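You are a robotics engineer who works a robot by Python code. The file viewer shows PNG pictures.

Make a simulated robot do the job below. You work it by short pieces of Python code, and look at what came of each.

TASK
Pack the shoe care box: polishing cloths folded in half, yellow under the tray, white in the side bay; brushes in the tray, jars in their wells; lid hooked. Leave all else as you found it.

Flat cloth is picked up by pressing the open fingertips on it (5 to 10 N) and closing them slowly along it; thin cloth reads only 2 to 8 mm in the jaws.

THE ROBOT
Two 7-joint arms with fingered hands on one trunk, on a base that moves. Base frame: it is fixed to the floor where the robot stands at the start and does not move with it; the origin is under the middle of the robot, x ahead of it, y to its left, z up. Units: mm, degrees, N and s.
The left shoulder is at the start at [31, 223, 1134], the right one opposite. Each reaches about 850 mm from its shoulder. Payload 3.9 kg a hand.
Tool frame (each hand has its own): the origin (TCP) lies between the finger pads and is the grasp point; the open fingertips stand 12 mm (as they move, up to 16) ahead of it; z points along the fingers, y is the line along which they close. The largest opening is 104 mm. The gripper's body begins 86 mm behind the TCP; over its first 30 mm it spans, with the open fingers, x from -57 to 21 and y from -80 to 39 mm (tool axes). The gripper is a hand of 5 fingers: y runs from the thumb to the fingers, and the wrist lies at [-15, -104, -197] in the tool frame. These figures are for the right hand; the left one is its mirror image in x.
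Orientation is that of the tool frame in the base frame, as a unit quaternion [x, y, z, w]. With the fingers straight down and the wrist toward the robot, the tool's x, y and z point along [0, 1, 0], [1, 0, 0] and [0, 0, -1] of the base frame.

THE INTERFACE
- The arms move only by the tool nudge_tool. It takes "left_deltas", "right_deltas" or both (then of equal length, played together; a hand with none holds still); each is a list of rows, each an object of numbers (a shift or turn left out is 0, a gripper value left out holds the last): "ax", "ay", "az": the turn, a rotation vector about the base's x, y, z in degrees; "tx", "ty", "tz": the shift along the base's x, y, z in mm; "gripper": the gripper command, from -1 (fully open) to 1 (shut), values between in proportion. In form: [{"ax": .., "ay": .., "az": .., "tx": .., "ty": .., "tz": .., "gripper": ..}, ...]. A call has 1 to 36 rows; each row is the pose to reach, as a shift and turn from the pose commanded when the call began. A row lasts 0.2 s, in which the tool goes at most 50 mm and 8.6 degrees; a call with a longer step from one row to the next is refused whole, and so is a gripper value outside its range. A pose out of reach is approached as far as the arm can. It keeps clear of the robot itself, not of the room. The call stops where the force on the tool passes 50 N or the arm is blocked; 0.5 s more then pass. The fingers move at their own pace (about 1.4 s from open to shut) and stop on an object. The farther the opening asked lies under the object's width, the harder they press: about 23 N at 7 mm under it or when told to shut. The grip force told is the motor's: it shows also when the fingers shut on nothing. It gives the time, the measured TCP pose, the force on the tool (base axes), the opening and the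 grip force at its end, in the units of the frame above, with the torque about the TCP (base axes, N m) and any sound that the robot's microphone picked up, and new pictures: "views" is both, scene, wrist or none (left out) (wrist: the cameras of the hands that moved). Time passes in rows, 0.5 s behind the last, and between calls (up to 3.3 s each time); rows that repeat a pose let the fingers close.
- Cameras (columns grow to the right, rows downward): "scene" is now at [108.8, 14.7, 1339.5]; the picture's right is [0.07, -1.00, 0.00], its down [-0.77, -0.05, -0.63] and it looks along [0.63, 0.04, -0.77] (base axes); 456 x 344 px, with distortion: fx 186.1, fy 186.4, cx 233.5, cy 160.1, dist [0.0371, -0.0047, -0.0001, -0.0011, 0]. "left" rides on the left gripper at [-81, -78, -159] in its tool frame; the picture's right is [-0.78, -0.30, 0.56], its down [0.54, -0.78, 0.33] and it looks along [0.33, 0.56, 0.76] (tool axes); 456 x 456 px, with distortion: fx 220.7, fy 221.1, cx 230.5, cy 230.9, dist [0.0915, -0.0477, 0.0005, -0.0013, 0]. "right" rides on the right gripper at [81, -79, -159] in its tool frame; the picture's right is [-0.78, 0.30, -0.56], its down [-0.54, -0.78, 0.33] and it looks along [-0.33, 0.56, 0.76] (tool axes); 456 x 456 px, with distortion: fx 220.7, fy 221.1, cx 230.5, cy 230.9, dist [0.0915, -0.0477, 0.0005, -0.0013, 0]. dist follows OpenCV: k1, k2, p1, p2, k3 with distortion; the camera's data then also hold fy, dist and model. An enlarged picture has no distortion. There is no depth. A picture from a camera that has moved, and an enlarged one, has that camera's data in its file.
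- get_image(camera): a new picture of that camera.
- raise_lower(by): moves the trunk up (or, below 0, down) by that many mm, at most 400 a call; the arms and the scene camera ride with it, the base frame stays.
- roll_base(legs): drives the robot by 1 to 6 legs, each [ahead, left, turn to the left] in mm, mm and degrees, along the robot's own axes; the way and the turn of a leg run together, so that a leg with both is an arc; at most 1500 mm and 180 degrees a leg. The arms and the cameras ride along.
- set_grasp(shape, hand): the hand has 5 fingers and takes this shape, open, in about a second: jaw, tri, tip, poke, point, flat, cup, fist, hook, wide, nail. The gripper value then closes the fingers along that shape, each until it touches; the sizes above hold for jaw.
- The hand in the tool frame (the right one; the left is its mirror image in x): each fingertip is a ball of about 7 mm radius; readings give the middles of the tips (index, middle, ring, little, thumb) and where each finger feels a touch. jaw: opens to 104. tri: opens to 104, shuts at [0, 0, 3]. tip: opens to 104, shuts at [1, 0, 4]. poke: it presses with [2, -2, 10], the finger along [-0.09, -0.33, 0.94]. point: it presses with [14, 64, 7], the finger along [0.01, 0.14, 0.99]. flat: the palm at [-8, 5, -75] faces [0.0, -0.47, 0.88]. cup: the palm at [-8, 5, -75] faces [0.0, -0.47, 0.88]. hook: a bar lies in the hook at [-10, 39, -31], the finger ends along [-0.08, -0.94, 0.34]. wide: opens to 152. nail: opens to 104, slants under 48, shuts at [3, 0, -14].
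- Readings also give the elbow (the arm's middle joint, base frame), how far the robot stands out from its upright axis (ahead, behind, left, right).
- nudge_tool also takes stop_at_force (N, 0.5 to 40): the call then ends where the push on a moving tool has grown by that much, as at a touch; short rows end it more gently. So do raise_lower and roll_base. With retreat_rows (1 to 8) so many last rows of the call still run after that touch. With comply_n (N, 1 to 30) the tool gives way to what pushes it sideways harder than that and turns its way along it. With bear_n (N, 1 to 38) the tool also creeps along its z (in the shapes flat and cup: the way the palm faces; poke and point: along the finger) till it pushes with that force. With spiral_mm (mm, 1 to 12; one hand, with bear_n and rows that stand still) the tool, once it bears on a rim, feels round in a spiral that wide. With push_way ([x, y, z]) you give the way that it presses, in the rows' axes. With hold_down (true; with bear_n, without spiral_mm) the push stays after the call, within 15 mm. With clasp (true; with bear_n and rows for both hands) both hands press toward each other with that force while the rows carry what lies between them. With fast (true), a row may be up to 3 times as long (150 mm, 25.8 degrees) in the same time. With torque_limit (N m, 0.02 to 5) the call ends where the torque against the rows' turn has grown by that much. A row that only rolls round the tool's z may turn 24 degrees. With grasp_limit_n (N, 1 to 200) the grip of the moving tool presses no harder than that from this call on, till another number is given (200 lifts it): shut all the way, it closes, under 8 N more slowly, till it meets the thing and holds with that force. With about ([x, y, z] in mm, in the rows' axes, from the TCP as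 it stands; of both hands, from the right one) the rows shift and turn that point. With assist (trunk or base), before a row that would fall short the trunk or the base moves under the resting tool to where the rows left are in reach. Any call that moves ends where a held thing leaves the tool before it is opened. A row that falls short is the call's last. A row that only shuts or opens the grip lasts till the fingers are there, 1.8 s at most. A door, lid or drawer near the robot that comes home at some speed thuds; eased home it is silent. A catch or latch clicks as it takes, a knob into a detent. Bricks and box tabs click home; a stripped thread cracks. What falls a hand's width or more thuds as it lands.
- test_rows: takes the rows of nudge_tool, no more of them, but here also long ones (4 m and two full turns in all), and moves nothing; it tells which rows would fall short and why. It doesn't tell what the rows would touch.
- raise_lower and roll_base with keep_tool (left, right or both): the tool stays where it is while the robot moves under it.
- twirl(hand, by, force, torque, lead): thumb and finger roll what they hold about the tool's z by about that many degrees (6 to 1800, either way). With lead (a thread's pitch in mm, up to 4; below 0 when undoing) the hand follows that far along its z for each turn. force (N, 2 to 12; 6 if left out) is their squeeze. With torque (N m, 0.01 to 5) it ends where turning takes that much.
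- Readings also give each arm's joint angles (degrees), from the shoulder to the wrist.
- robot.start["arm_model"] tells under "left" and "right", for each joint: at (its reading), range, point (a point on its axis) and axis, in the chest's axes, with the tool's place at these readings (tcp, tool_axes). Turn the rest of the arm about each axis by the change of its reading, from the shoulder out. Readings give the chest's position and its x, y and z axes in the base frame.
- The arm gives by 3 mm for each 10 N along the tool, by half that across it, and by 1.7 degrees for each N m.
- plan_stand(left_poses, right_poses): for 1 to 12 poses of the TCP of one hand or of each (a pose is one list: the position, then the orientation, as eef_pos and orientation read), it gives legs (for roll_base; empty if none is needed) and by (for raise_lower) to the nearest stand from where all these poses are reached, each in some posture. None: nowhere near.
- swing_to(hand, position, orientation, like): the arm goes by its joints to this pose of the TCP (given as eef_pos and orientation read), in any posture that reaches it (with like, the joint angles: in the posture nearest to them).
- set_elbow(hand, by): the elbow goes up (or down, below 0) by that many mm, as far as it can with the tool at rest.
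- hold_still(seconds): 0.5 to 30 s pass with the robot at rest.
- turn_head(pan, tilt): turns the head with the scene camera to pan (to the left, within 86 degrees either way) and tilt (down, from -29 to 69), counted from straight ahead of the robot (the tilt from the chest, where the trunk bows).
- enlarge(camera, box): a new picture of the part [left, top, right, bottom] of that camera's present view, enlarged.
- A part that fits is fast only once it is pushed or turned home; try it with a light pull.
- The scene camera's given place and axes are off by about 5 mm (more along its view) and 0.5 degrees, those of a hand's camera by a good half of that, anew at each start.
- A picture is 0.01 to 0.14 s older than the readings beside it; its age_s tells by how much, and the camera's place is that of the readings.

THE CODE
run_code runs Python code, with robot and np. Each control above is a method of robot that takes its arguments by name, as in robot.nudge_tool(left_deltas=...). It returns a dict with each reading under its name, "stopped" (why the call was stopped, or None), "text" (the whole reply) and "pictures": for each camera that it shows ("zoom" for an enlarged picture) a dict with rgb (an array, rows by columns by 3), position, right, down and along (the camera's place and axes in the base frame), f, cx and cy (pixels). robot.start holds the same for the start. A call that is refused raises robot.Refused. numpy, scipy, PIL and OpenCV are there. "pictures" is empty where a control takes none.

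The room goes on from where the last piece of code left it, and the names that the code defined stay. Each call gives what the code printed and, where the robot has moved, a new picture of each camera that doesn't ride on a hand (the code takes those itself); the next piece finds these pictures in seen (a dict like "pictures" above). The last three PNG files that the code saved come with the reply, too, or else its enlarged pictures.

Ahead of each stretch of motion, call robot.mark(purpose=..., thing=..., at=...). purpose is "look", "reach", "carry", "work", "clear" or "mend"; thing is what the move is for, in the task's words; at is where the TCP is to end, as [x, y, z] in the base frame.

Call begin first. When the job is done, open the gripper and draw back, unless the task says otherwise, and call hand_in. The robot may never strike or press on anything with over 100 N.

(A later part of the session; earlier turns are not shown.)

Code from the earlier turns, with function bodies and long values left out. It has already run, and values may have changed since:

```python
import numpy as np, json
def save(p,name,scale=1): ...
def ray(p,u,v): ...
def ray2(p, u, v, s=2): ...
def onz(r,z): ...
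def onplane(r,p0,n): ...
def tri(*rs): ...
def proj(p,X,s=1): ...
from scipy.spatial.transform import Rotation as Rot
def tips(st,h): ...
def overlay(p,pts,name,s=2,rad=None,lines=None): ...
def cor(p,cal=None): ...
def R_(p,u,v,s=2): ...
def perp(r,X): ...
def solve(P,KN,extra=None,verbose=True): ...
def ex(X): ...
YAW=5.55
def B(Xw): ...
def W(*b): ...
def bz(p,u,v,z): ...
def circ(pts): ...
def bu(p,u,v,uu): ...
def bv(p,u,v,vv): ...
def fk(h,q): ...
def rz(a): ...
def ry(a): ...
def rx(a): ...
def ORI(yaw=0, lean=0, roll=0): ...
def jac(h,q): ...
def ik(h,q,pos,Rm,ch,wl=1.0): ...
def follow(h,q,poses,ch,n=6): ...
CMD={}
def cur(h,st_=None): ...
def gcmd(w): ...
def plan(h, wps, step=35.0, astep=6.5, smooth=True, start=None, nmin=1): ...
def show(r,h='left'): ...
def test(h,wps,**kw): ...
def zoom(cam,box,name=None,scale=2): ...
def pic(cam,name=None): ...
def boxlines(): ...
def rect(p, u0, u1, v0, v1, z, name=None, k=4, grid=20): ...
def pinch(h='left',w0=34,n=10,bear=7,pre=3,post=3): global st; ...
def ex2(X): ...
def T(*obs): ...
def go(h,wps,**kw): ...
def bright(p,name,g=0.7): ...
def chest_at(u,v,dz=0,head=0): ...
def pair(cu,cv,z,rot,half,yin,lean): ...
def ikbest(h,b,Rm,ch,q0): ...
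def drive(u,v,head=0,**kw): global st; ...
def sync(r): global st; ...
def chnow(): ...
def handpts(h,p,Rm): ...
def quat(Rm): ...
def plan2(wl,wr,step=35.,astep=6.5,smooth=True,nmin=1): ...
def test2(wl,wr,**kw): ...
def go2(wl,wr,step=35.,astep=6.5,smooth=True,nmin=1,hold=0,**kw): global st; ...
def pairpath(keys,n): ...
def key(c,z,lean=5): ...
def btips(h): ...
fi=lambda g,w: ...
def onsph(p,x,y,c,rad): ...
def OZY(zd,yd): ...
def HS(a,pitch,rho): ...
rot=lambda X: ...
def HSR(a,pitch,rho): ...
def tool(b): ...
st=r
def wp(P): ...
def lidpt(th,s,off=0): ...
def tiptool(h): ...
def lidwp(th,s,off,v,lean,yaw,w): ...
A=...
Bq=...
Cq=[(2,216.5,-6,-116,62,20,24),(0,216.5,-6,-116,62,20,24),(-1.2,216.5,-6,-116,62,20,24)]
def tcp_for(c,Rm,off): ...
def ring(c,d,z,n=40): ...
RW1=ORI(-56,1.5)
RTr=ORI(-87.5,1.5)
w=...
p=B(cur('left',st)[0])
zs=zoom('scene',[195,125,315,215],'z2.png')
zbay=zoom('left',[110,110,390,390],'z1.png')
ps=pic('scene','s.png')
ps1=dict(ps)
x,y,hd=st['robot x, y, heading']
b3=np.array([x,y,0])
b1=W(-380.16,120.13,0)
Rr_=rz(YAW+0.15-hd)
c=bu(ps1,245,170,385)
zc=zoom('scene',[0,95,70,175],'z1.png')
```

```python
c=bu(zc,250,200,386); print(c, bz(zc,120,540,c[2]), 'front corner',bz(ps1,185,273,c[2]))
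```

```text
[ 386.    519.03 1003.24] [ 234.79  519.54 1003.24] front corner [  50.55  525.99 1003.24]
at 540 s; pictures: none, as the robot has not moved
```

```python
def nullmove(h,q,dz,ch):
    q=np.array(q,float); C,CA=ch; p,Rr,_=fk(h,q); p=C+CA@p; Rr=CA@Rr
    _,_,el0,_=ik(h,q,p,Rr,ch)
    for it in range(400):
        J=np.zeros((6,7)); p0,R0_,_=fk(h,q)
        for k in range(7):
            d=q.copy(); d[k]+=0.01; p1,R1,_=fk(h,d); J[:3,k]=(p1-p0)/0.01; J[3:,k]=np.degrees(Rot.from_matrix(R1@R0_.T).as_rotvec())/0.01*5
        n=np.linalg.svd(J)[2][-1]
        c=[ik(h,q+s*n*1.5,p,Rr,ch) for s in (1,-1)]
        b=max(c,key=lambda x:np.sign(dz)*x[2][2]); q=b[0]
        if abs(b[2][2]-el0[2])>=abs(dz): break
    return q,b[2]
RTr=ORI(-87.5,2)
path=[('a',(170,55,965),ORI(-72,1.5)),('b',(262,62,935),ORI(-84,2)),('g',(286,42,882),RTr),('out',(283,122,900),RTr),('up',(215,122,975),RTr),('fr',(140,60,980),RTr),('bay',(137,-121,975),RTr),('in',(137,-121,925),RTr)]
for dz in (90,-180,-230):
    q,el=nullmove('left',st['left_joint angles'],dz,chnow()); print(dz,np.round(q),np.round(el))
    follow('left',q,path,chnow())
```

```text
90 [ 121.   20. -132.  124.   45.  -37.   91.] [  82.  276. 1350.]
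a          err   0.1 q [ 123   43 -141  114   91  -18   14] elbow [  65.  405. 1325.] wrist [ 141.  162. 1161.]
b          err   0.0 q [  98   46 -115   86  123  -37  -43] elbow [  88.  406. 1230.] wrist [ 255.  174. 1130.]
g          err   0.0 q [  88   39 -110   73  128  -39  -55] elbow [ 101.  367. 1187.] wrist [ 286.  154. 1077.]
out        err   0.0 q [  90   51 -109   79  129  -44  -60] elbow [  77.  431. 1198.] wrist [ 283.  234. 1095.]
up         err   0.0 q [ 104   60 -114  101  120  -44  -42] elbow [  46.  476. 1240.] wrist [ 215.  234. 1170.]
fr         err   0.0 q [ 109   54 -119  115  104  -34  -16] elbow [  60.  450. 1264.] wrist [ 140.  172. 1175.]
bay        err   0.0 q [ 105   22 -116   95  101  -30    1] elbow [ 107.  274. 1275.] wrist [ 137.   -9. 1170.]
in         err   0.0 q [ 101   20 -119   93   96  -25    3] elbow [ 111.  263. 1250.] wrist [ 137.   -9. 1120.]
-180 [ 63.  31. -69. 124.  45. -80.  45.] [  82.  333. 1076.]
a          err   0.0 q [ 62  52 -62 114  72 -62   5] elbow [  51.  447. 1112.] wrist [ 141.  162. 1161.]
b          err   0.0 q [ 62  45 -60  86  90 -63 -33] elbow [  67.  410. 1101.] wrist [ 255.  174. 1130.]
g          err   0.0 q [ 61  37 -61  73  91 -61 -45] elbow [  74.  370. 1080.] wrist [ 286.  154. 1077.]
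out        err   0.0 q [ 58  49 -58  79  97 -64 -50] elbow [  53.  431. 1093.] wrist [ 283.  234. 1095.]
up         err   0.0 q [ 60  58 -56 101  96 -66 -33] elbow [  36.  474. 1123.] wrist [ 215.  234. 1170.]
fr         err   0.0 q [ 61  54 -59 115  85 -64 -13] elbow [  47.  454. 1115.] wrist [ 140.  172. 1175.]
bay        err   0.0 q [ 69  23 -67  95  72 -66  -2] elbow [  96.  283. 1099.] wrist [ 137.   -9. 1170.]
in         err   0.0 q [ 64  23 -69  93  68 -61  -4] elbow [  87.  287. 1076.] wrist [ 137.   -9. 1120.]
-230 [ 52.  26. -57. 125.  41. -88.  36.] [  56.  317. 1025.]
a          err   0.0 q [ 49  47 -45 114  68 -72   1] elbow [  39.  430. 1063.] wrist [ 141.  162. 1161.]
b          err   0.0 q [ 54  40 -45  86  81 -72 -34] elbow [  57.  393. 1063.] wrist [ 255.  174. 1130.]
g          err   0.0 q [ 54  33 -47  73  82 -69 -46] elbow [  62.  356. 1048.] wrist [ 286.  154. 1077.]
out        err   0.0 q [ 50  44 -43  79  88 -72 -49] elbow [  44.  417. 1059.] wrist [ 283.  234. 1095.]
up         err   0.0 q [ 50  53 -40 101  90 -75 -33] elbow [  31.  458. 1083.] wrist [ 215.  234. 1170.]
fr         err   0.0 q [ 50  48 -44 115  80 -74 -14] elbow [  38.  437. 1069.] wrist [ 140.  172. 1175.]
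bay        err   0.0 q [ 61  19 -55  95  65 -74  -6] elbow [  79.  267. 1059.] wrist [ 137.   -9. 1170.]
in         err   0.0 q [ 56  19 -58  93  62 -69  -9] elbow [  67.  274. 1037.] wrist [ 137.   -9. 1120.]
at 540 s; pictures: none, as the robot has not moved
```

```python
for bu_,bv_ in [(-345,-5),(-360,10),(-355,-15)]:
    print('stand',bu_,bv_); ch=chest_at(bu_,bv_,70,-20)
    follow('left',st['left_joint angles'],[('now',tuple(B(CMD['left'][0])),CMD['left'][1])]+path,ch)
    follow('right',st['right_joint angles'],[('now',tuple(B(CMD['right'][0])),CMD['right'][1])]+[(str(a[0]),)+lidwp(*a)[:2] for a in [A[1],A[3],A[5],A[7],A[9],Bq[1],Cq[1]]],ch)
```

```text
stand -345 -5
now        err   0.0 q [ 109   49 -116  133   52  -48   61] elbow [  55.  337. 1253.] wrist [  11.   51. 1162.]
a          err   0.0 q [ 112   66 -120  113   98  -37  -11] elbow [   0.  418. 1240.] wrist [ 141.  162. 1161.]
b          err   0.0 q [  97   56 -108   83  125  -47  -54] elbow [  40.  372. 1208.] wrist [ 255.  174. 1130.]
g          err   0.0 q [  88   48 -105   70  130  -47  -66] elbow [  61.  331. 1176.] wrist [ 286.  154. 1077.]
out        err   0.0 q [  90   58 -104   72  132  -53  -72] elbow [  33.  380. 1184.] wrist [ 283.  234. 1095.]
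up         err   0.0 q [ 101   70 -105   95  123  -55  -55] elbow [ -10.  431. 1215.] wrist [ 215.  234. 1170.]
fr         err   0.0 q [ 104   70 -108  114  110  -46  -33] elbow [ -10.  431. 1221.] wrist [ 140.  172. 1175.]
bay        err   0.0 q [ 103   39 -109  103   99  -37   -8] elbow [  79.  280. 1241.] wrist [ 137.   -9. 1170.]
in         err   0.0 q [  99   37 -111  101   95  -32   -8] elbow [  82.  272. 1218.] wrist [ 137.   -9. 1120.]
now        err   0.0 q [ 119    8 -122   68   89  -37   49] elbow [-117. -356. 1331.] wrist [ 152. -230. 1267.]
100        err   0.0 q [ 125   17 -123   92   59  -37   81] elbow [-158. -398. 1360.] wrist [  74. -229. 1262.]
85         err   0.0 q [ 127   24 -121  106   48  -43   91] elbow [-185. -427. 1363.] wrist [  20. -229. 1259.]
70         err   0.0 q [ 124   30 -119  120   30  -52  102] elbow [-200. -455. 1343.] wrist [ -40. -223. 1232.]
55         err   0.0 q [ 116   33 -118  132    9  -61  109] elbow [-194. -470. 1304.] wrist [ -95. -209. 1185.]
40         err   0.0 q [ 104   32 -121  137  -17  -67  113] elbow [-179. -474. 1244.] wrist [-135. -201. 1120.]
25         err   0.0 q [  93   35 -128  139  -42  -73  115] elbow [-191. -486. 1184.] wrist [-177. -212. 1056.]
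0          err   0.0 q [  75   33 -134  126  -67  -80  121] elbow [-202. -473. 1098.] wrist [-205. -213.  943.]
stand -360 10
now        err   0.0 q [ 108   46 -115  129   54  -47   59] elbow [  46.  338. 1255.] wrist [  11.   51. 1162.]
a          err   0.0 q [ 110   63 -118  109   99  -36  -11] elbow [  -1.  417. 1241.] wrist [ 141.  162. 1161.]
b          err   0.0 q [  95   53 -105   79  125  -48  -54] elbow [  35.  369. 1202.] wrist [ 255.  174. 1130.]
g          err   0.0 q [  87   44 -102   64  130  -50  -66] elbow [  54.  325. 1168.] wrist [ 286.  154. 1077.]
out        err   0.0 q [  88   54 -101   68  131  -55  -72] elbow [  29.  377. 1178.] wrist [ 283.  234. 1095.]
up         err   0.0 q [  99   66 -103   92  123  -55  -55] elbow [ -11.  431. 1213.] wrist [ 215.  234. 1170.]
fr         err   0.0 q [ 103   66 -106  110  111  -46  -33] elbow [ -10.  431. 1221.] wrist [ 140.  172. 1175.]
bay        err   0.0 q [ 102   36 -107   97  102  -38  -11] elbow [  68.  278. 1237.] wrist [ 137.   -9. 1170.]
in         err   0.0 q [  97   35 -110   96   98  -33  -12] elbow [  71.  272. 1213.] wrist [ 137.   -9. 1120.]
now        err   0.0 q [ 116    7 -121   62   93  -37   43] elbow [-126. -341. 1318.] wrist [ 152. -230. 1267.]
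100        err   0.0 q [ 124   17 -124   88   61  -34   77] elbow [-170. -384. 1353.] wrist [  74. -229. 1262.]
85         err   0.0 q [ 126   25 -122  102   49  -40   87] elbow [-198. -415. 1357.] wrist [  20. -229. 1259.]
70         err   0.0 q [ 123   32 -118  117   30  -49   99] elbow [-217. -447. 1334.] wrist [ -40. -223. 1232.]
55         err   0.0 q [ 114   35 -116  129    9  -56  106] elbow [-217. -465. 1293.] wrist [ -95. -209. 1185.]
40         err   0.0 q [ 102   36 -118  134  -17  -61  111] elbow [-210. -473. 1231.] wrist [-135. -201. 1120.]
25         err   0.0 q [  90   40 -123  136  -42  -65  114] elbow [-229. -486. 1174.] wrist [-177. -212. 1056.]
0          err   0.0 q [  73   38 -129  125  -69  -73  123] elbow [-237. -472. 1097.] wrist [-205. -213.  943.]
stand -355 -15
now        err   0.0 q [ 109   51 -117  132   54  -46   57] elbow [  39.  339. 1253.] wrist [  11.   51. 1162.]
a          err   0.0 q [ 111   67 -119  111  101  -37  -15] elbow [ -12.  411. 1237.] wrist [ 141.  162. 1161.]
b          err   0.0 q [  97   56 -108   81  127  -48  -57] elbow [  30.  361. 1207.] wrist [ 255.  174. 1130.]
g          err   0.0 q [  88   48 -104   67  132  -49  -68] elbow [  51.  319. 1174.] wrist [ 286.  154. 1077.]
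out        err   0.0 q [  89   58 -103   69  133  -55  -74] elbow [  25.  367. 1183.] wrist [ 283.  234. 1095.]
up         err   0.0 q [ 101   70 -105   92  124  -56  -58] elbow [ -19.  420. 1214.] wrist [ 215.  234. 1170.]
fr         err   0.0 q [ 104   71 -107  112  112  -48  -37] elbow [ -23.  423. 1220.] wrist [ 140.  172. 1175.]
bay        err   0.0 q [ 103   40 -109  102  102  -38  -12] elbow [  66.  277. 1240.] wrist [ 137.   -9. 1170.]
in         err   0.0 q [  98   39 -111  100   98  -33  -12] elbow [  70.  270. 1217.] wrist [ 137.   -9. 1120.]
now        err   0.0 q [ 118    5 -121   64   91  -38   48] elbow [-119. -354. 1325.] wrist [ 152. -230. 1267.]
100        err   0.0 q [ 125   15 -124   89   60  -36   81] elbow [-160. -396. 1360.] wrist [  74. -229. 1262.]
85         err   0.0 q [ 127   21 -122  103   48  -43   91] elbow [-185. -425. 1365.] wrist [  20. -229. 1259.]
70         err   0.0 q [ 124   28 -119  118   30  -52  103] elbow [-200. -454. 1346.] wrist [ -40. -223. 1232.]
55         err   0.0 q [ 117   30 -118  129   10  -61  110] elbow [-193. -468. 1308.] wrist [ -95. -209. 1185.]
40         err   0.0 q [ 105   29 -121  135  -15  -68  114] elbow [-177. -472. 1249.] wrist [-135. -201. 1120.]
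25         err   0.0 q [  94   32 -128  137  -40  -74  116] elbow [-185. -483. 1190.] wrist [-177. -212. 1056.]
0          err   0.0 q [  76   30 -134  125  -65  -81  121] elbow [-196. -471. 1101.] wrist [-205. -213.  943.]
at 540 s; pictures: none, as the robot has not moved
```

```python
robot.mark(purpose='reach',thing='tray handle',at=[float(x) for x in W(286,42,882)])
r=go('right',[(tuple(B(CMD['right'][0])+[0,0,3]),CMD['right'][1],gcmd(52))],nmin=1,hold=1); print(btips('right'))
drive(-365,30,-20,keep_tool='both'); print(st['text'][:200])
ps=pic('scene','s.png')
```

```text
right B [ 290.7 -205.2 1097.3] z [ 0.18  0.   -0.98] y [ 0.98 -0.    0.18] F [-0.4 -0.1  0.3] w 50.1 gf 0.1 elbow [-125. -320. 1336.] q [ 117   19 -124   74   91  -35   42] stop: None
    right joints allow a turn about the tool's z of: [90.0, -70.0]
    stops so far: 1
[[ 325. -199. 1099.]
 [ 324. -216. 1099.]
 [ 324. -232. 1102.]
 [ 324. -248. 1115.]
 [ 257. -206. 1088.]]
base [-362.92   29.84    0.  ] -19.95
left B [ 61.8 -47.6 965.9] z [ 0.01 -0.03 -1.  ] y [ 0.5  -0.86  0.03] F [0.9 0.3 0.2] w 55.8 gf 0.1 elbow [  32.  342. 1261.] q [ 106   42 -116  121   57  -43   57] stop: None
    stops so far: 1
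right B [ 291.5 -204.3 1097.9] z [ 0.18 -0.   -0.98] y [ 0.98 -0.    0.18] F [-1.   0.5 -0.1] w 50.1 gf 0.2 elbow [-139. -307. 1304.] q [ 110    6 -119   53   97  -39   33] stop: None
    stops so far: 1
time: 544.1
left_eef_pos: [491.2, 243.5, 965.9]
left_orientation: [0.952, 0.306, 0.004, 0.015]
left_contact_force: [0.9, 0.4, 0.2]
left_ft_torque: [-0.02, -0.04, -0.03]
left_grip_width: 55.8
left_gras
at 544 s; pictures: scene, s.png
```

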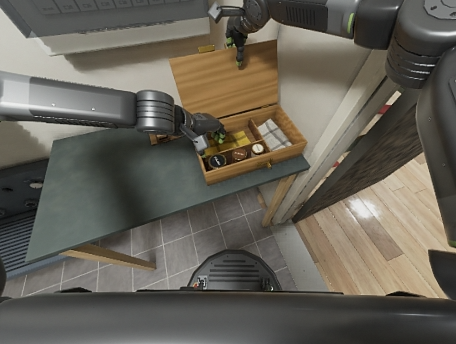

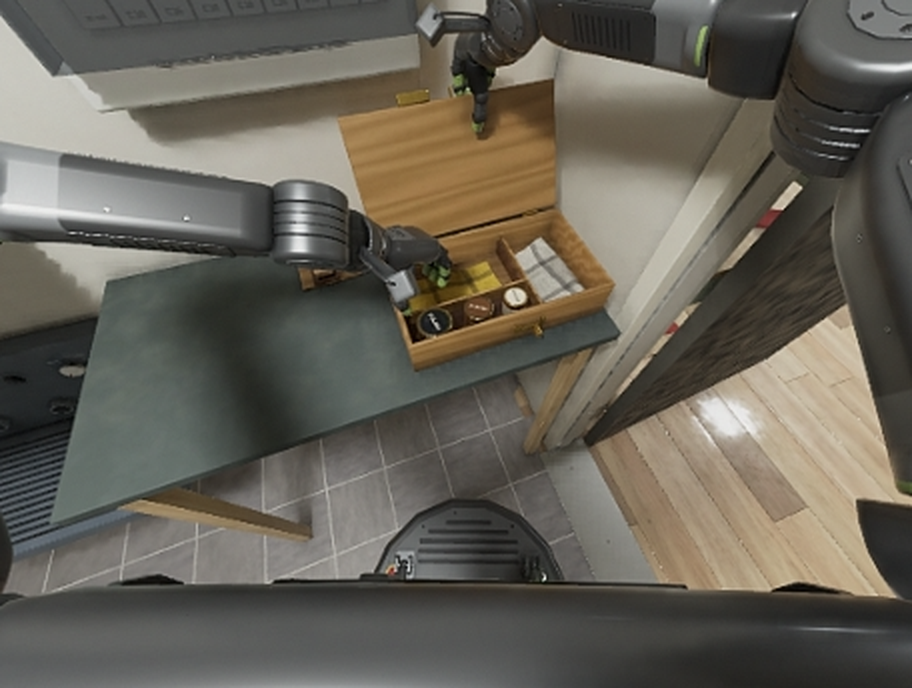

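```python
GT=(286,42.3,879.5); g28=gcmd(29)
w=[((135,45,968),ORI(-70,2),gcmd(44)),((205,72,945),ORI(-79,2),gcmd(34)),((262,66,913),ORI(-84,2),g28),((284,45,903),ORI(-86.5,2),g28),((286,42.3,898),RTr,g28)]
t=test('left',w+[(GT,RTr,g28)])
follow('left',st['left_joint angles'],[('a',x[0],x[1]) for x in w],chnow());
if 'every row' in t['text']:
    r=go('left',w,step=24,hold=2); print(btips('left'))
za=zoom('left',[130,130,410,410],'z1.png'); rect(za,210,370,-90,170,856,'q1.png',4); rect(za,240,340,0,90,886,'q2.png',7)
```

```text
10 rows: ['every row is in reach', 'left fingertips at the last pose, as now bent (base frame): [[705.0, 319.0, 878.0], [722.0, 321.0, 878.0], [738.0, 323.0, 881.0], [752.0, 327.0, 892.0], [701.0, 390.0, 877.0]]']
a          err   0.0 q [ 109   58 -121  112   92  -33    2] elbow [ -12.  417. 1257.] wrist [ 101.  152. 1163.]
a          err   0.0 q [  97   56 -111   91  117  -40  -39] elbow [   0.  406. 1221.] wrist [ 189.  183. 1140.]
a          err   0.0 q [  88   47 -104   69  128  -48  -59] elbow [  26.  358. 1189.] wrist [ 255.  178. 1108.]
a          err   0.0 q [  85   40 -101   58  131  -53  -66] elbow [  39.  320. 1176.] wrist [ 282.  157. 1098.]
a          err   0.0 q [  84   39 -101   55  131  -54  -68] elbow [  41.  313. 1172.] wrist [ 286.  154. 1093.]
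left B [285.9  41.9 898.3] z [ 0.   -0.04 -1.  ] y [ 0.05 -1.    0.04] F [-0.2  0.5 -0.1] w 28.3 gf 0.1 elbow [  45.  311. 1168.] q [ 84  37 -99  52 131 -55 -68] stop: None
    left_mean force: [0.26, 0.03, -0.23]
    right_mean force: [-0.1, 0.07, -0.22]
    left joints allow a turn about the tool's z of: [20.0, -30.0]
    stops so far: 1
[[281.  19. 896.]
 [298.  21. 895.]
 [314.  21. 898.]
 [330.  20. 911.]
 [285.  64. 895.]]
at 548 s; pictures: scene, z1.png, q1.png, q2.png
```

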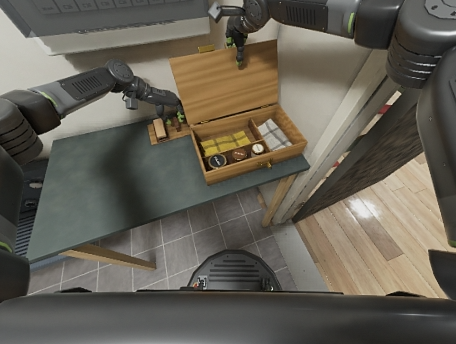

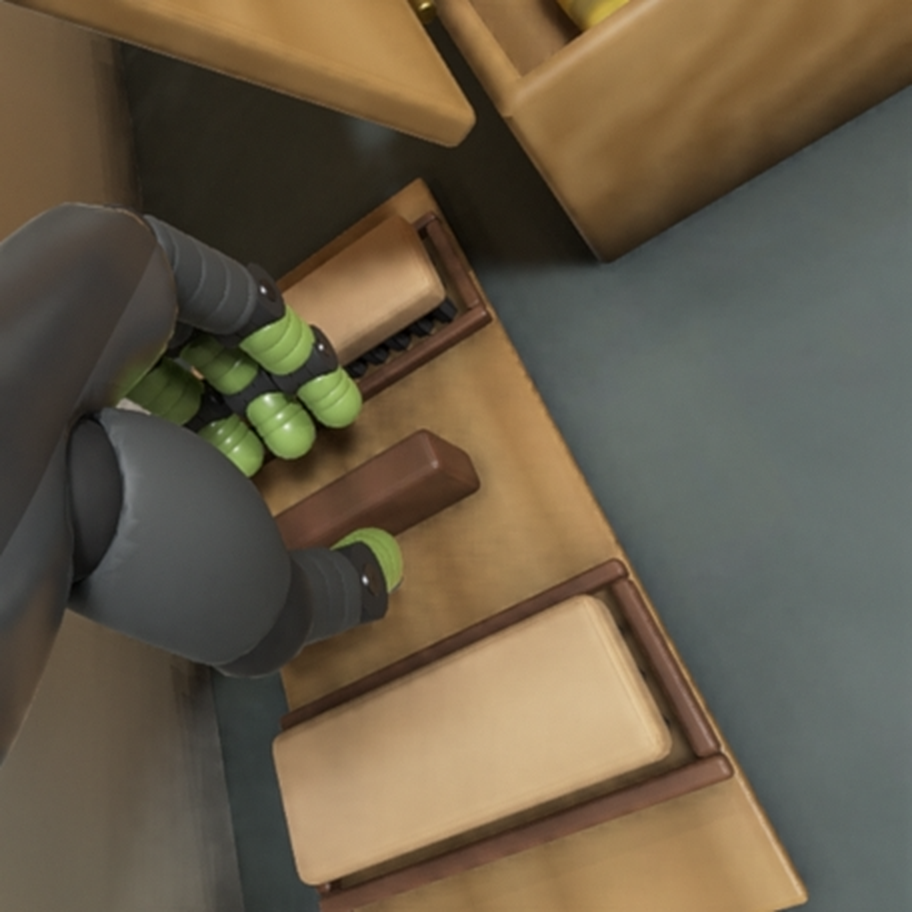

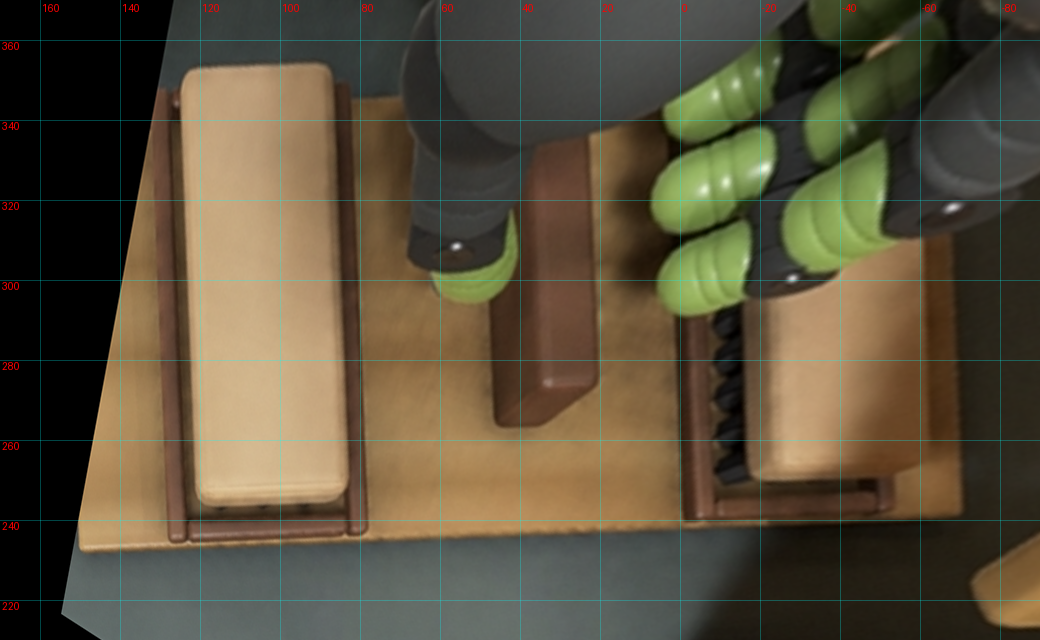

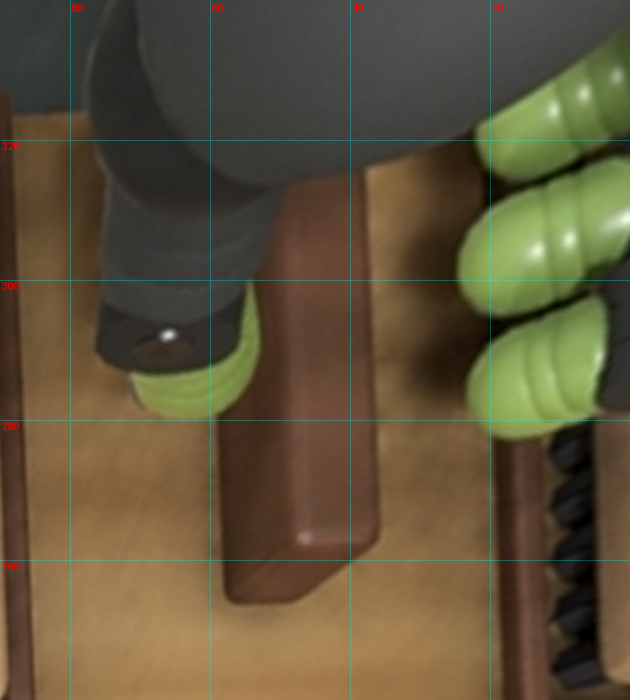

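```python
RTr=ORI(-87.8,2); GT=(288,42,880)
r=go('left',[(GT,RTr,g28)],step=6,hold=2); print(btips('left'))
assert np.linalg.norm(r['left_contact_force'])<2.5
r=go('left',[(GT,RTr,1.0)],nmin=1,hold=4,grasp_limit_n=20); print(btips('left'))
zt0=zoom('left',[130,130,410,410],'z1.png'); rect(zt0,210,370,-90,170,856,'q1.png',4); pT0=cur('left',st)
zs=zoom('scene',[180,95,310,190],'z2.png'); rect(zs,60,220,-260,20,902,'q2.png',4)
```

```text
left B [288.8  42.7 881.8] z [-0.   -0.04 -1.  ] y [ 0.04 -1.    0.04] F [ 0.3 -0.  -0.4] w 28.3 gf 0.0 elbow [  47.  300. 1160.] q [  82   35 -100   48  134  -55  -72] stop: None
    left_mean force: [0.02, 0.04, -0.4]
    right_mean force: [0.35, 0.11, 0.0]
    left joints allow a turn about the tool's z of: [20.0, -30.0]
    stops so far: 1
[[284.  20. 879.]
 [301.  22. 878.]
 [316.  21. 882.]
 [333.  21. 895.]
 [288.  65. 879.]]
left B [287.7  42.4 878.8] z [-0.   -0.04 -1.  ] y [ 0.04 -1.    0.04] F [ 0.1  0.4 -0.2] w 9.1 gf 20.4 elbow [  47.  299. 1159.] q [  82   35 -100   49  133  -55  -72] stop: None
    left_mean force: [0.22, -0.66, -0.1]
    left_touch: [[-5.7, 6.5, 3.9], [9.4, 6.4, 3.6], [26.9, 6.2, -0.7], -, [0.7, -7.6, 3.0]]
    right_mean force: [-0.19, 0.08, 0.04]
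    left joints allow a turn about the tool's z of: [20.0, -30.0]
    stops so far: 1
[[282.  30. 876.]
 [299.  32. 875.]
 [315.  32. 879.]
 [331.  37. 891.]
 [286.  55. 875.]]
at 551 s; pictures: scene, q1.png, z2.png, q2.png
```

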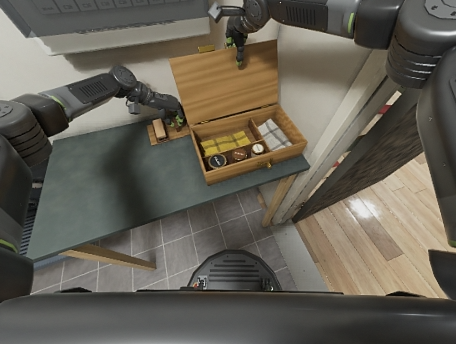

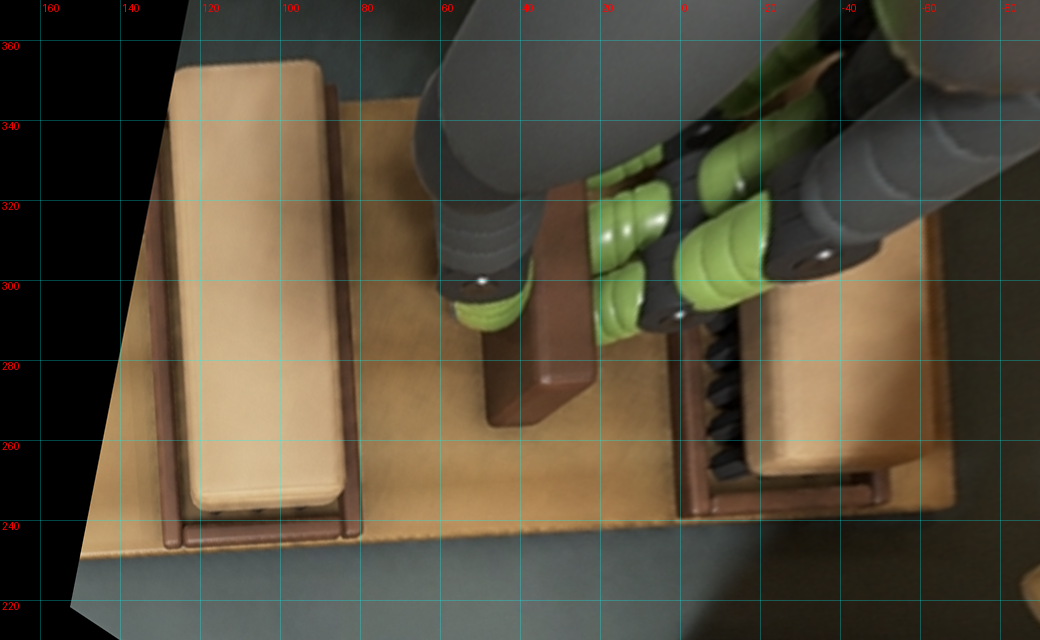

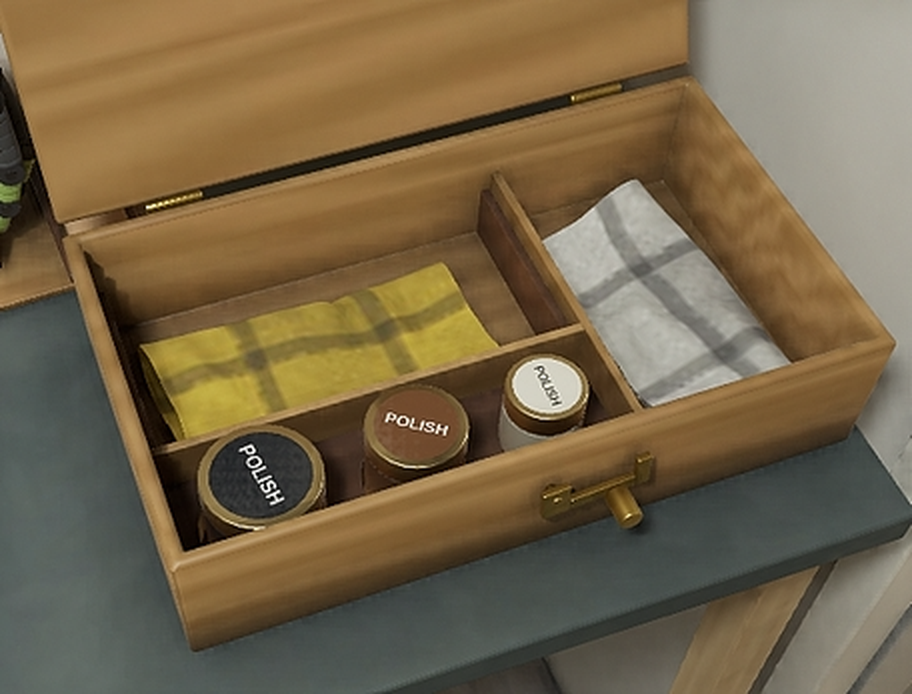

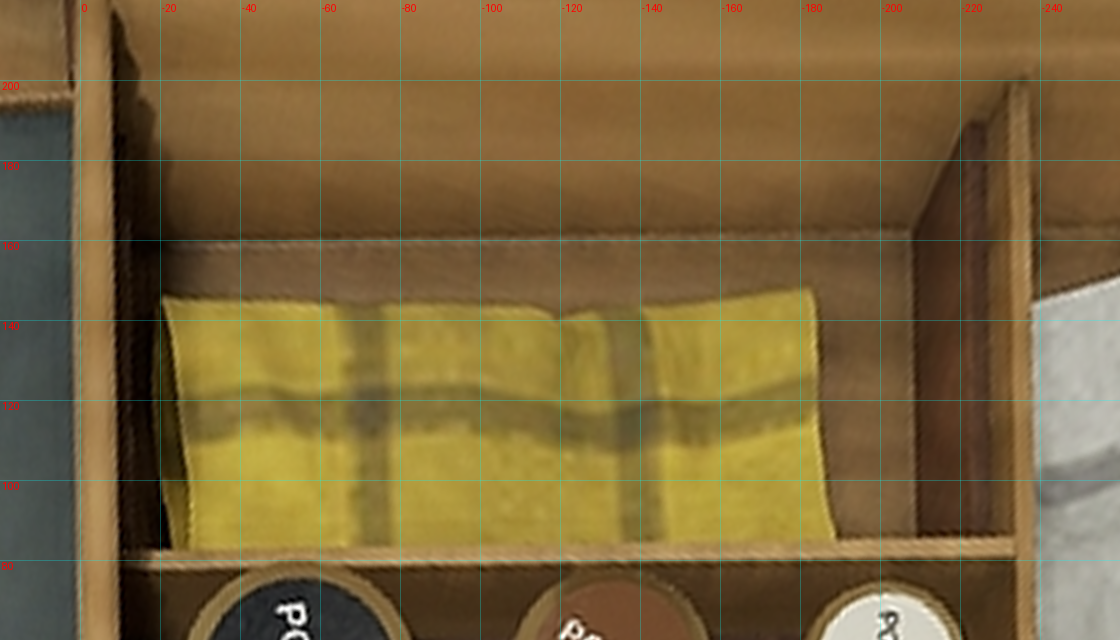

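```python
RTb=ORI(-90.15,2)
wa=[((287.5,45,890),RTr,1.0),((286,85,895),RTr,1.0),((280,124,899),RTr,1.0),((250,127,915),ORI(-88.5,2),1.0)]
wb=[((195,127,955),ORI(-89.5,2),1.0),((148,122,976),RTb,1.0),((137,70,978),RTb,1.0),((136.5,-100,976),RTb,1.0),((137,-123,967),RTb,1.0)]
t=test('left',wa+wb+[((137,-123,921),RTb,1.0)])
follow('left',st['left_joint angles'],[('a',x[0],x[1]) for x in wa+wb],chnow());
if 'every row' in t['text']:
    robot.mark(purpose='carry',thing='tray with the brushes into the box',at=[float(x) for x in W(137,-123,921)])
    r=go('left',wa,step=14)
za=zoom('left',[130,130,410,410],'z1.png'); zs=zoom('scene',[110,95,230,185],'z2.png')
```

```text
16 rows: ['every row is in reach', 'left fingertips at the last pose, as now bent (base frame): [[568.0, 163.0, 918.0], [585.0, 165.0, 918.0], [601.0, 167.0, 922.0], [617.0, 172.0, 934.0], [571.0, 188.0, 918.0]]']
a          err   0.0 q [  84   38 -101   54  132  -54  -70] elbow [  41.  311. 1168.] wrist [ 288.  157. 1085.]
a          err   0.0 q [  84   44 -101   57  133  -55  -72] elbow [  32.  340. 1172.] wrist [ 287.  197. 1090.]
a          err   0.0 q [  84   49 -100   60  133  -57  -74] elbow [  21.  368. 1176.] wrist [ 281.  236. 1094.]
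a          err   0.0 q [  87   55 -102   72  130  -54  -69] elbow [   6.  397. 1189.] wrist [ 252.  239. 1110.]
a          err   0.0 q [  94   63 -104   89  124  -53  -58] elbow [ -22.  437. 1210.] wrist [ 199.  239. 1150.]
a          err   0.0 q [  98   69 -105  102  120  -52  -50] elbow [ -43.  460. 1219.] wrist [ 153.  234. 1171.]
a          err   0.0 q [  99   62 -106  104  116  -47  -41] elbow [ -19.  433. 1224.] wrist [ 142.  182. 1173.]
a          err   0.0 q [  98   35 -107   91  110  -40  -23] elbow [  47.  292. 1237.] wrist [ 142.   12. 1171.]
a          err   0.0 q [  97   31 -107   88  110  -39  -22] elbow [  51.  269. 1232.] wrist [ 142.  -11. 1162.]
left B [250.6 125.8 915. ] z [ 0.01 -0.03 -1.  ] y [ 0.03 -1.    0.03] F [ 0.4  0.6 -1.4] w 7.3 gf 20.0 elbow [  10.  397. 1187.] q [  86   53 -101   70  129  -54  -68] stop: None
    left_touch: [[-5.0, 6.9, 4.5], [10.1, 4.4, 3.1], [26.1, 3.1, -0.1], -, [-1.0, -7.6, 2.9]]
    left joints allow a turn about the tool's z of: [60.0, -30.0]
    stops so far: 1
at 553 s; pictures: scene, z1.png, z2.png
```

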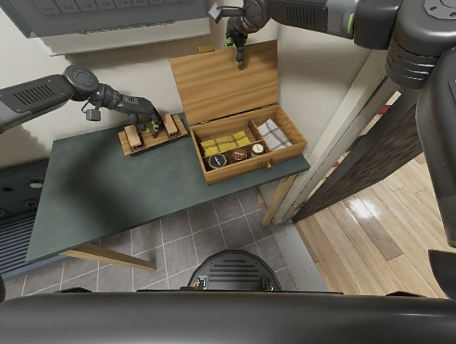

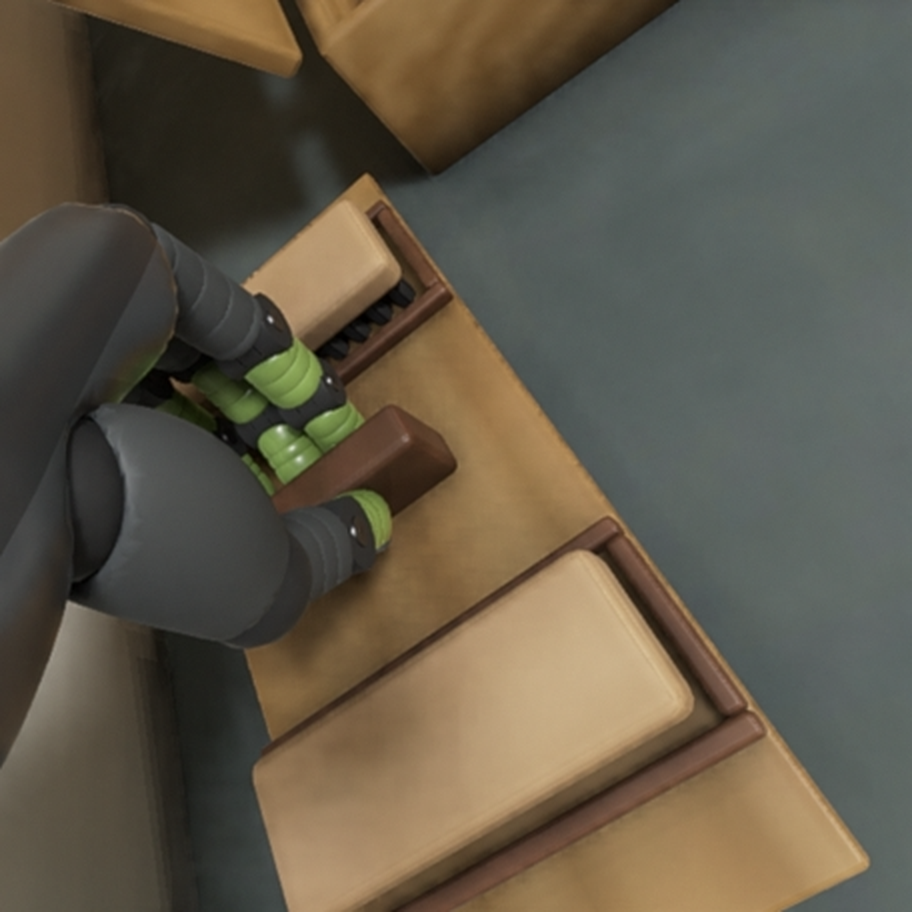

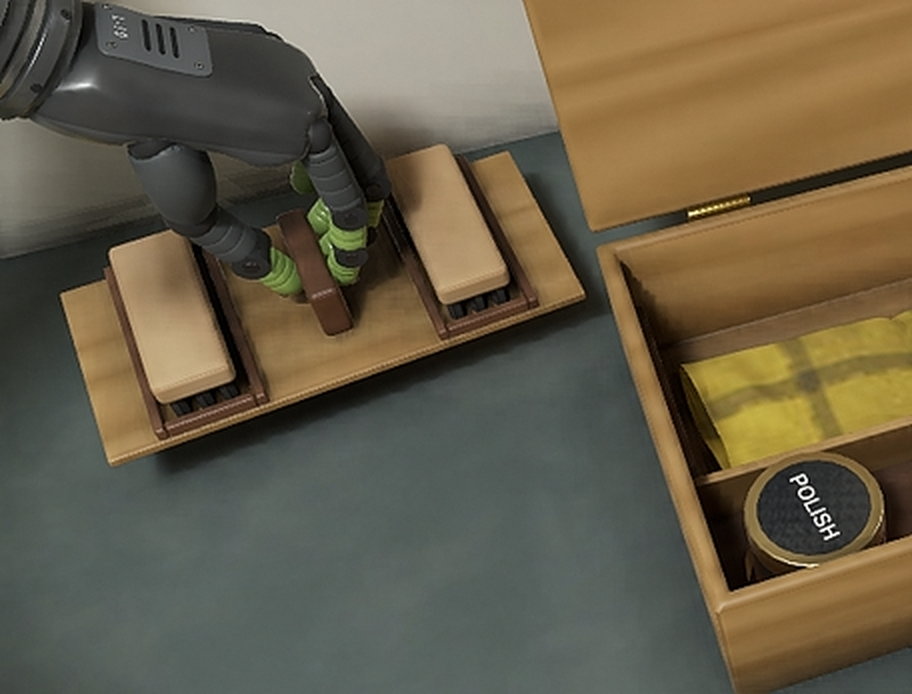

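```python
FL=T((za,868,862),(zs,111,463)); FR=T((za,367,174),(zs,585,295)); print(FL,FR)
for n,a,b in [('Lf in-front',(613,523),(263,398)),('Lf out-front',(757,722),(160,433)),('Rf in-front',(444,288),(443,335)),('Rf out-front',(381,205),(534,303)),('handle FL',(409,435),(311,299)),('Lf in-rear',(265,752),(205,245))]:
    print(n,T((za,)+a,(zs,)+b))
print('scene corners',[bz(zs,x,y,892).round(1) for x,y in [(111,463),(585,295),(510,152),(61,295)]])
print(btips('left'))
```

```text
(array([183.6, 229.2, 891.5]), array([0.2, 0.2])) (array([219.2,  11.7, 883.9]), array([0.1, 0.1]))
Lf in-front (array([195.5, 161.8, 895. ]), array([0.1, 0.1]))
Lf out-front (array([188. , 205.6, 897.6]), array([0.1, 0.1]))
Rf in-front (array([208.7,  79.6, 892.3]), array([0., 0.]))
Rf out-front (array([216.5,  35.4, 890.6]), array([0.5, 0.5]))
handle FL (array([225.3, 129.3, 918.2]), array([0.1, 0.1]))
Lf in-rear (array([300.7, 178.8, 898.1]), array([1.1, 1.1]))
scene corners [array([183.2, 228.8, 892. ]), array([211.5,  11.6, 892. ]), array([322.3,  27.8, 892. ]), array([295. , 248.1, 892. ])]
[[246. 115. 912.]
 [261. 116. 912.]
 [278. 119. 915.]
 [292. 120. 927.]
 [250. 138. 912.]]
at 553 s; pictures: none, as the robot has not moved
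```

```python
RTb=ORI(-97,4)
wb=[((195,128,955),ORI(-94,3.5),1.0),((147,122,977),RTb,1.0),((135,70,979),RTb,1.0),((134,-98,977),RTb,1.0),((135.5,-122.6,969),RTb,1.0)]
t=test('left',wb+[((135.7,-122.6,921),RTb,1.0)])
follow('left',st['left_joint angles'],[('a',x[0],x[1]) for x in wb],chnow());
if 'every row' in t['text']:
    r=go('left',wb,step=18,hold=3); print(btips('left'))
za=zoom('left',[130,130,440,440],'z1.png'); zs=zoom('scene',[170,85,290,175],'z2.png'); zr=zoom('right',[0,200,230,430],'z3.png')
```

```text
12 rows: ['every row is in reach', 'left fingertips at the last pose, as now bent (base frame): [[566.0, 165.0, 918.0], [581.0, 166.0, 918.0], [598.0, 168.0, 922.0], [613.0, 169.0, 934.0], [570.0, 188.0, 918.0]]']
a          err   0.0 q [  91   63 -101   87  128  -56  -65] elbow [ -20.  435. 1204.] wrist [ 208.  244. 1147.]
a          err   0.0 q [  94   68 -101   98  125  -56  -60] elbow [ -40.  457. 1212.] wrist [ 167.  239. 1168.]
a          err   0.0 q [  95   62 -102  101  122  -51  -52] elbow [ -18.  432. 1216.] wrist [ 155.  187. 1170.]
a          err   0.0 q [  95   36 -103   89  117  -43  -36] elbow [  46.  297. 1224.] wrist [ 154.   19. 1168.]
a          err   0.0 q [  94   32 -103   86  117  -42  -36] elbow [  51.  273. 1219.] wrist [ 155.   -5. 1160.]
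left B [ 134.2 -123.   969.3] z [-0.01 -0.07 -1.  ] y [-0.12 -0.99  0.07] F [-0.3  0.4 -1.5] w 6.9 gf 20.4 elbow [  53.  269. 1220.] q [  95   30 -104   83  119  -42  -37] stop: None
    left_mean force: [0.38, -0.39, -2.05]
    left_touch: [[-6.5, 5.6, 3.4], [11.1, 5.0, 4.3], [27.4, 4.7, 0.9], -, [1.0, -8.1, 4.0]]
    right_mean force: [-0.47, 0.11, 0.25]
    left joints allow a turn about the tool's z of: [90.0, -20.0]
    stops so far: 1
[[ 127. -132.  966.]
 [ 144. -136.  966.]
 [ 160. -136.  969.]
 [ 175. -134.  982.]
 [ 137. -110.  966.]]
at 558 s; pictures: scene, z1.png, z2.png, z3.png
```

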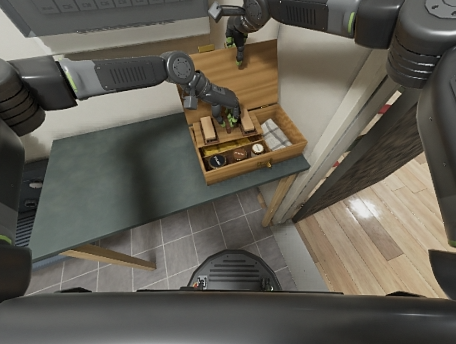

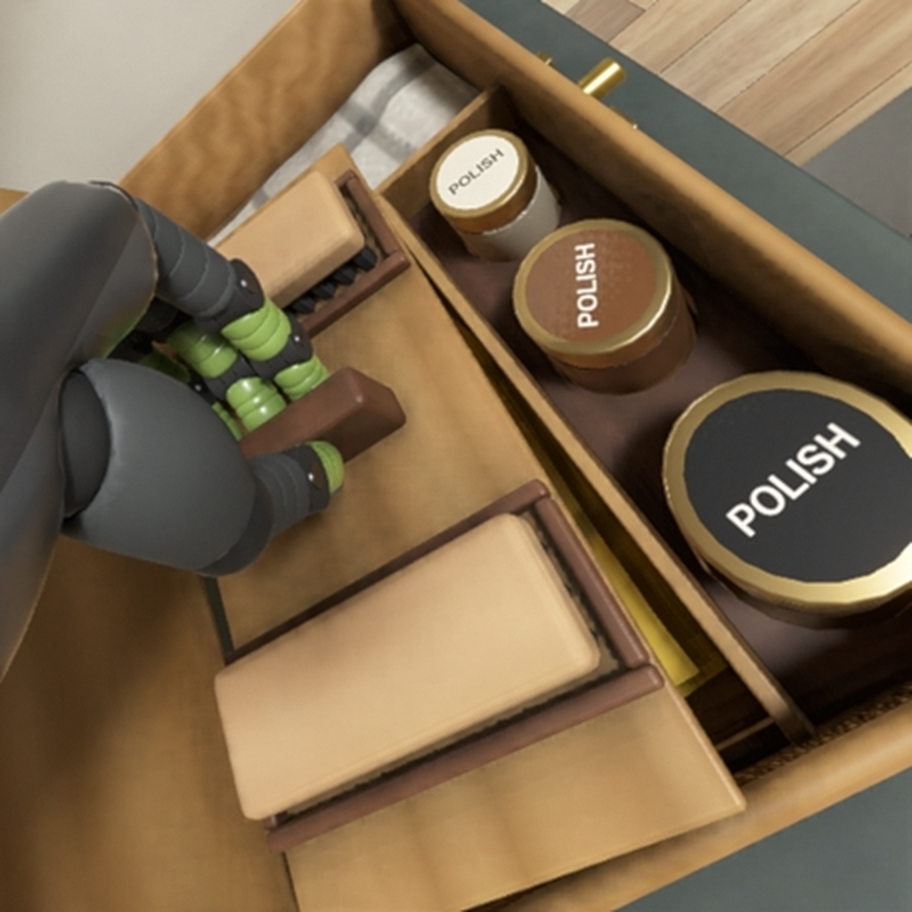

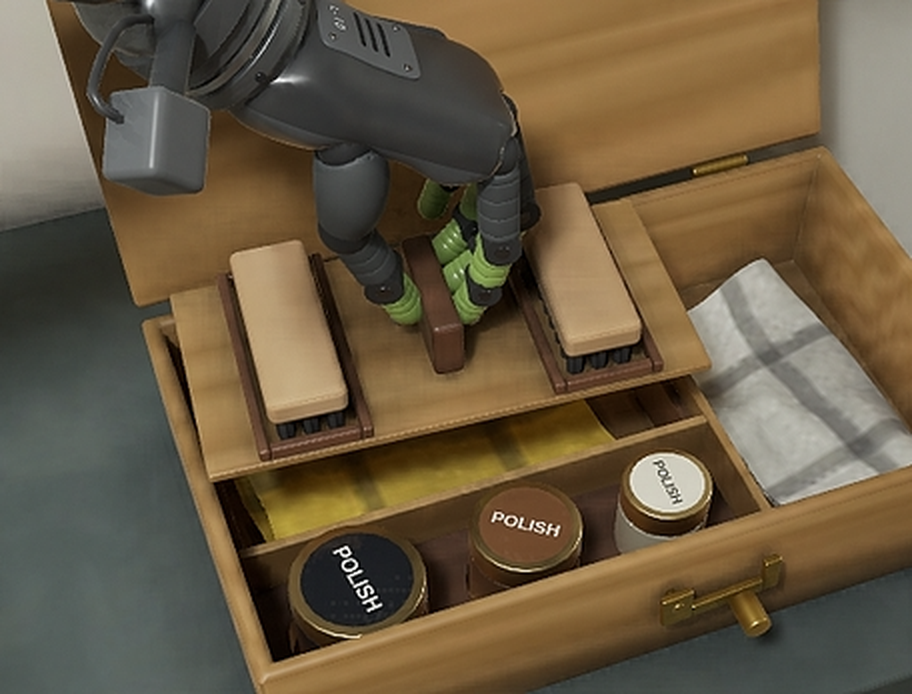

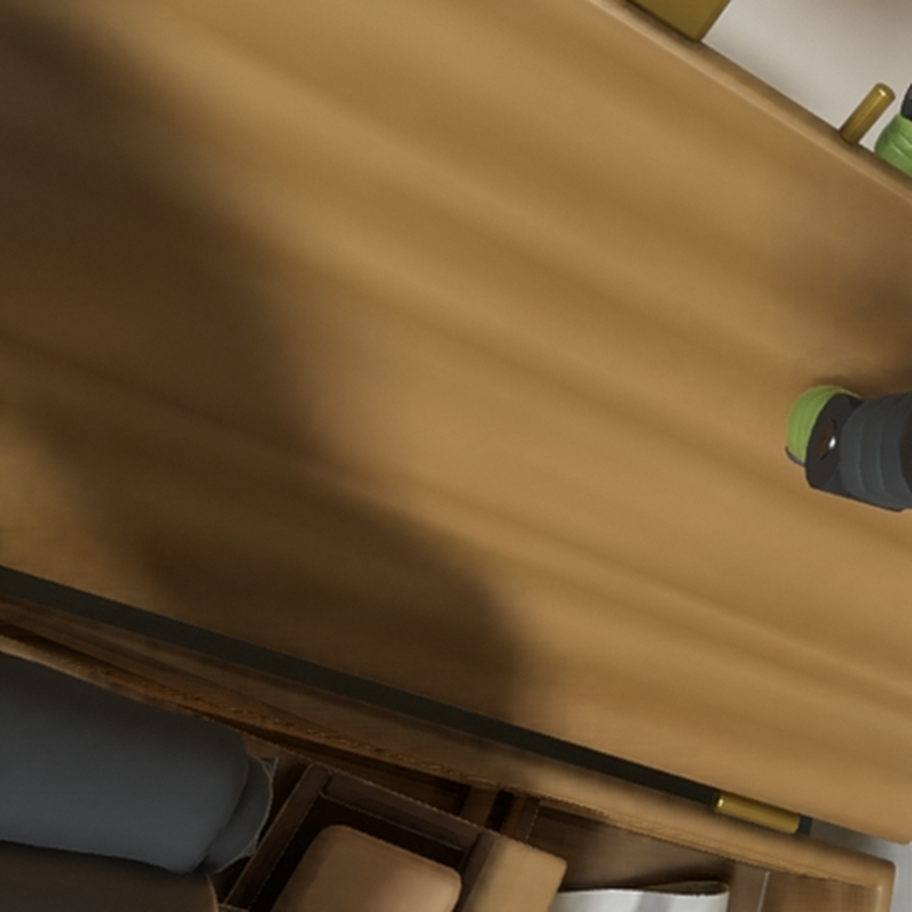

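```python
print('FL',T((za,745,803),(zs,209,475)),'FR',T((za,342,145),(zs,709,367)))
print('RR',T((zs,629,199),(zr,566,860)))
print('Lf in-rear',T((za,228,659),(zs,316,257)),'Lf out-rear',T((za,272,840),(zs,222,277)),'Lf out-front',T((za,657,672),(zs,262,450)),'Rf out-rear',T((zr,490,836),(zs,592,205)))
print('RL scene',bz(zs,171,295,945),'RR scene',bz(zs,629,199,945))
print('divider junction',T((za,378,192),(zs,712,417)),' divider left end rear',T((za,792,740),(zs,240,550)))
print('div line (hand)',bz(za,440,290,903),bz(za,600,505,903),bz(za,785,735,903))
print('left rim inner (hand)',bz(za,745,780,928),bz(za,900,708,928), 'scene',bz(zs,272,662,928),bz(zs,160,325,928))
print('rear rim inner (right cam)',bz(zr,540,797,928),bz(zr,880,885,928),bz(zr,250,733,928),'scene',bz(zs,640,200,928),bz(zs,818,158,928))
print('side div rear (right cam)',bz(zr,513,797,903),bz(zr,535,800,903))
```

```text
FL (array([ 91.4,  -8. , 945.3]), array([1., 1.])) FR (array([  76.4, -225.9,  946.4]), array([0., 0.]))
RR (array([ 187. , -234.8,  946.5]), array([0.2, 0.2]))
Lf in-rear (array([189.2, -81.9, 956.1]), array([0.5, 0.5])) Lf out-rear (array([194.8, -39.5, 952. ]), array([0.7, 0.7])) Lf out-front (array([ 89.6, -31.3, 954.5]), array([1.1, 1.1])) Rf out-rear (array([ 187.1, -214.1,  948.2]), array([1.7, 1.7]))
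RL scene [198.68 -15.04 945.  ] RR scene [ 188.56 -235.78  945.  ]
divider junction (array([  79.9, -234.8,  904.4]), array([0.9, 0.9]))  divider left end rear (array([ 80.2, -11.5, 904.8]), array([0.1, 0.1]))
div line (hand) [  83.5  -172.52  903.  ] [ 83.51 -76.32 903.  ] [ 80.91 -12.81 903.  ]
left rim inner (hand) [ 91.2  -10.62 928.  ] [ 57.8  -10.18 928.  ] scene [  7.01  -9.16 928.  ] [199.21  -6.9  928.  ]
rear rim inner (right cam) [ 198.43 -227.54  928.  ] [ 202.47 -349.04  928.  ] [ 193.79 -150.26  928.  ] scene [ 203.5  -249.65  928.  ] [ 202.26 -347.48  928.  ]
side div rear (right cam) [ 197.75 -227.76  903.  ] [ 198.58 -234.57  903.  ]
at 558 s; pictures: none, as the robot has not moved
```

```python
za2=zoom('left',[130,130,440,440],'z1.png'); zs2=zoom('scene',[170,85,290,175],'z2.png')
print(B(za['position']),B(za2['position']))
```

```text
[  64.21  -24.73 1122.4 ] [  64.21  -24.73 1122.4 ]
at 558 s; pictures: z1.png, z2.png
```

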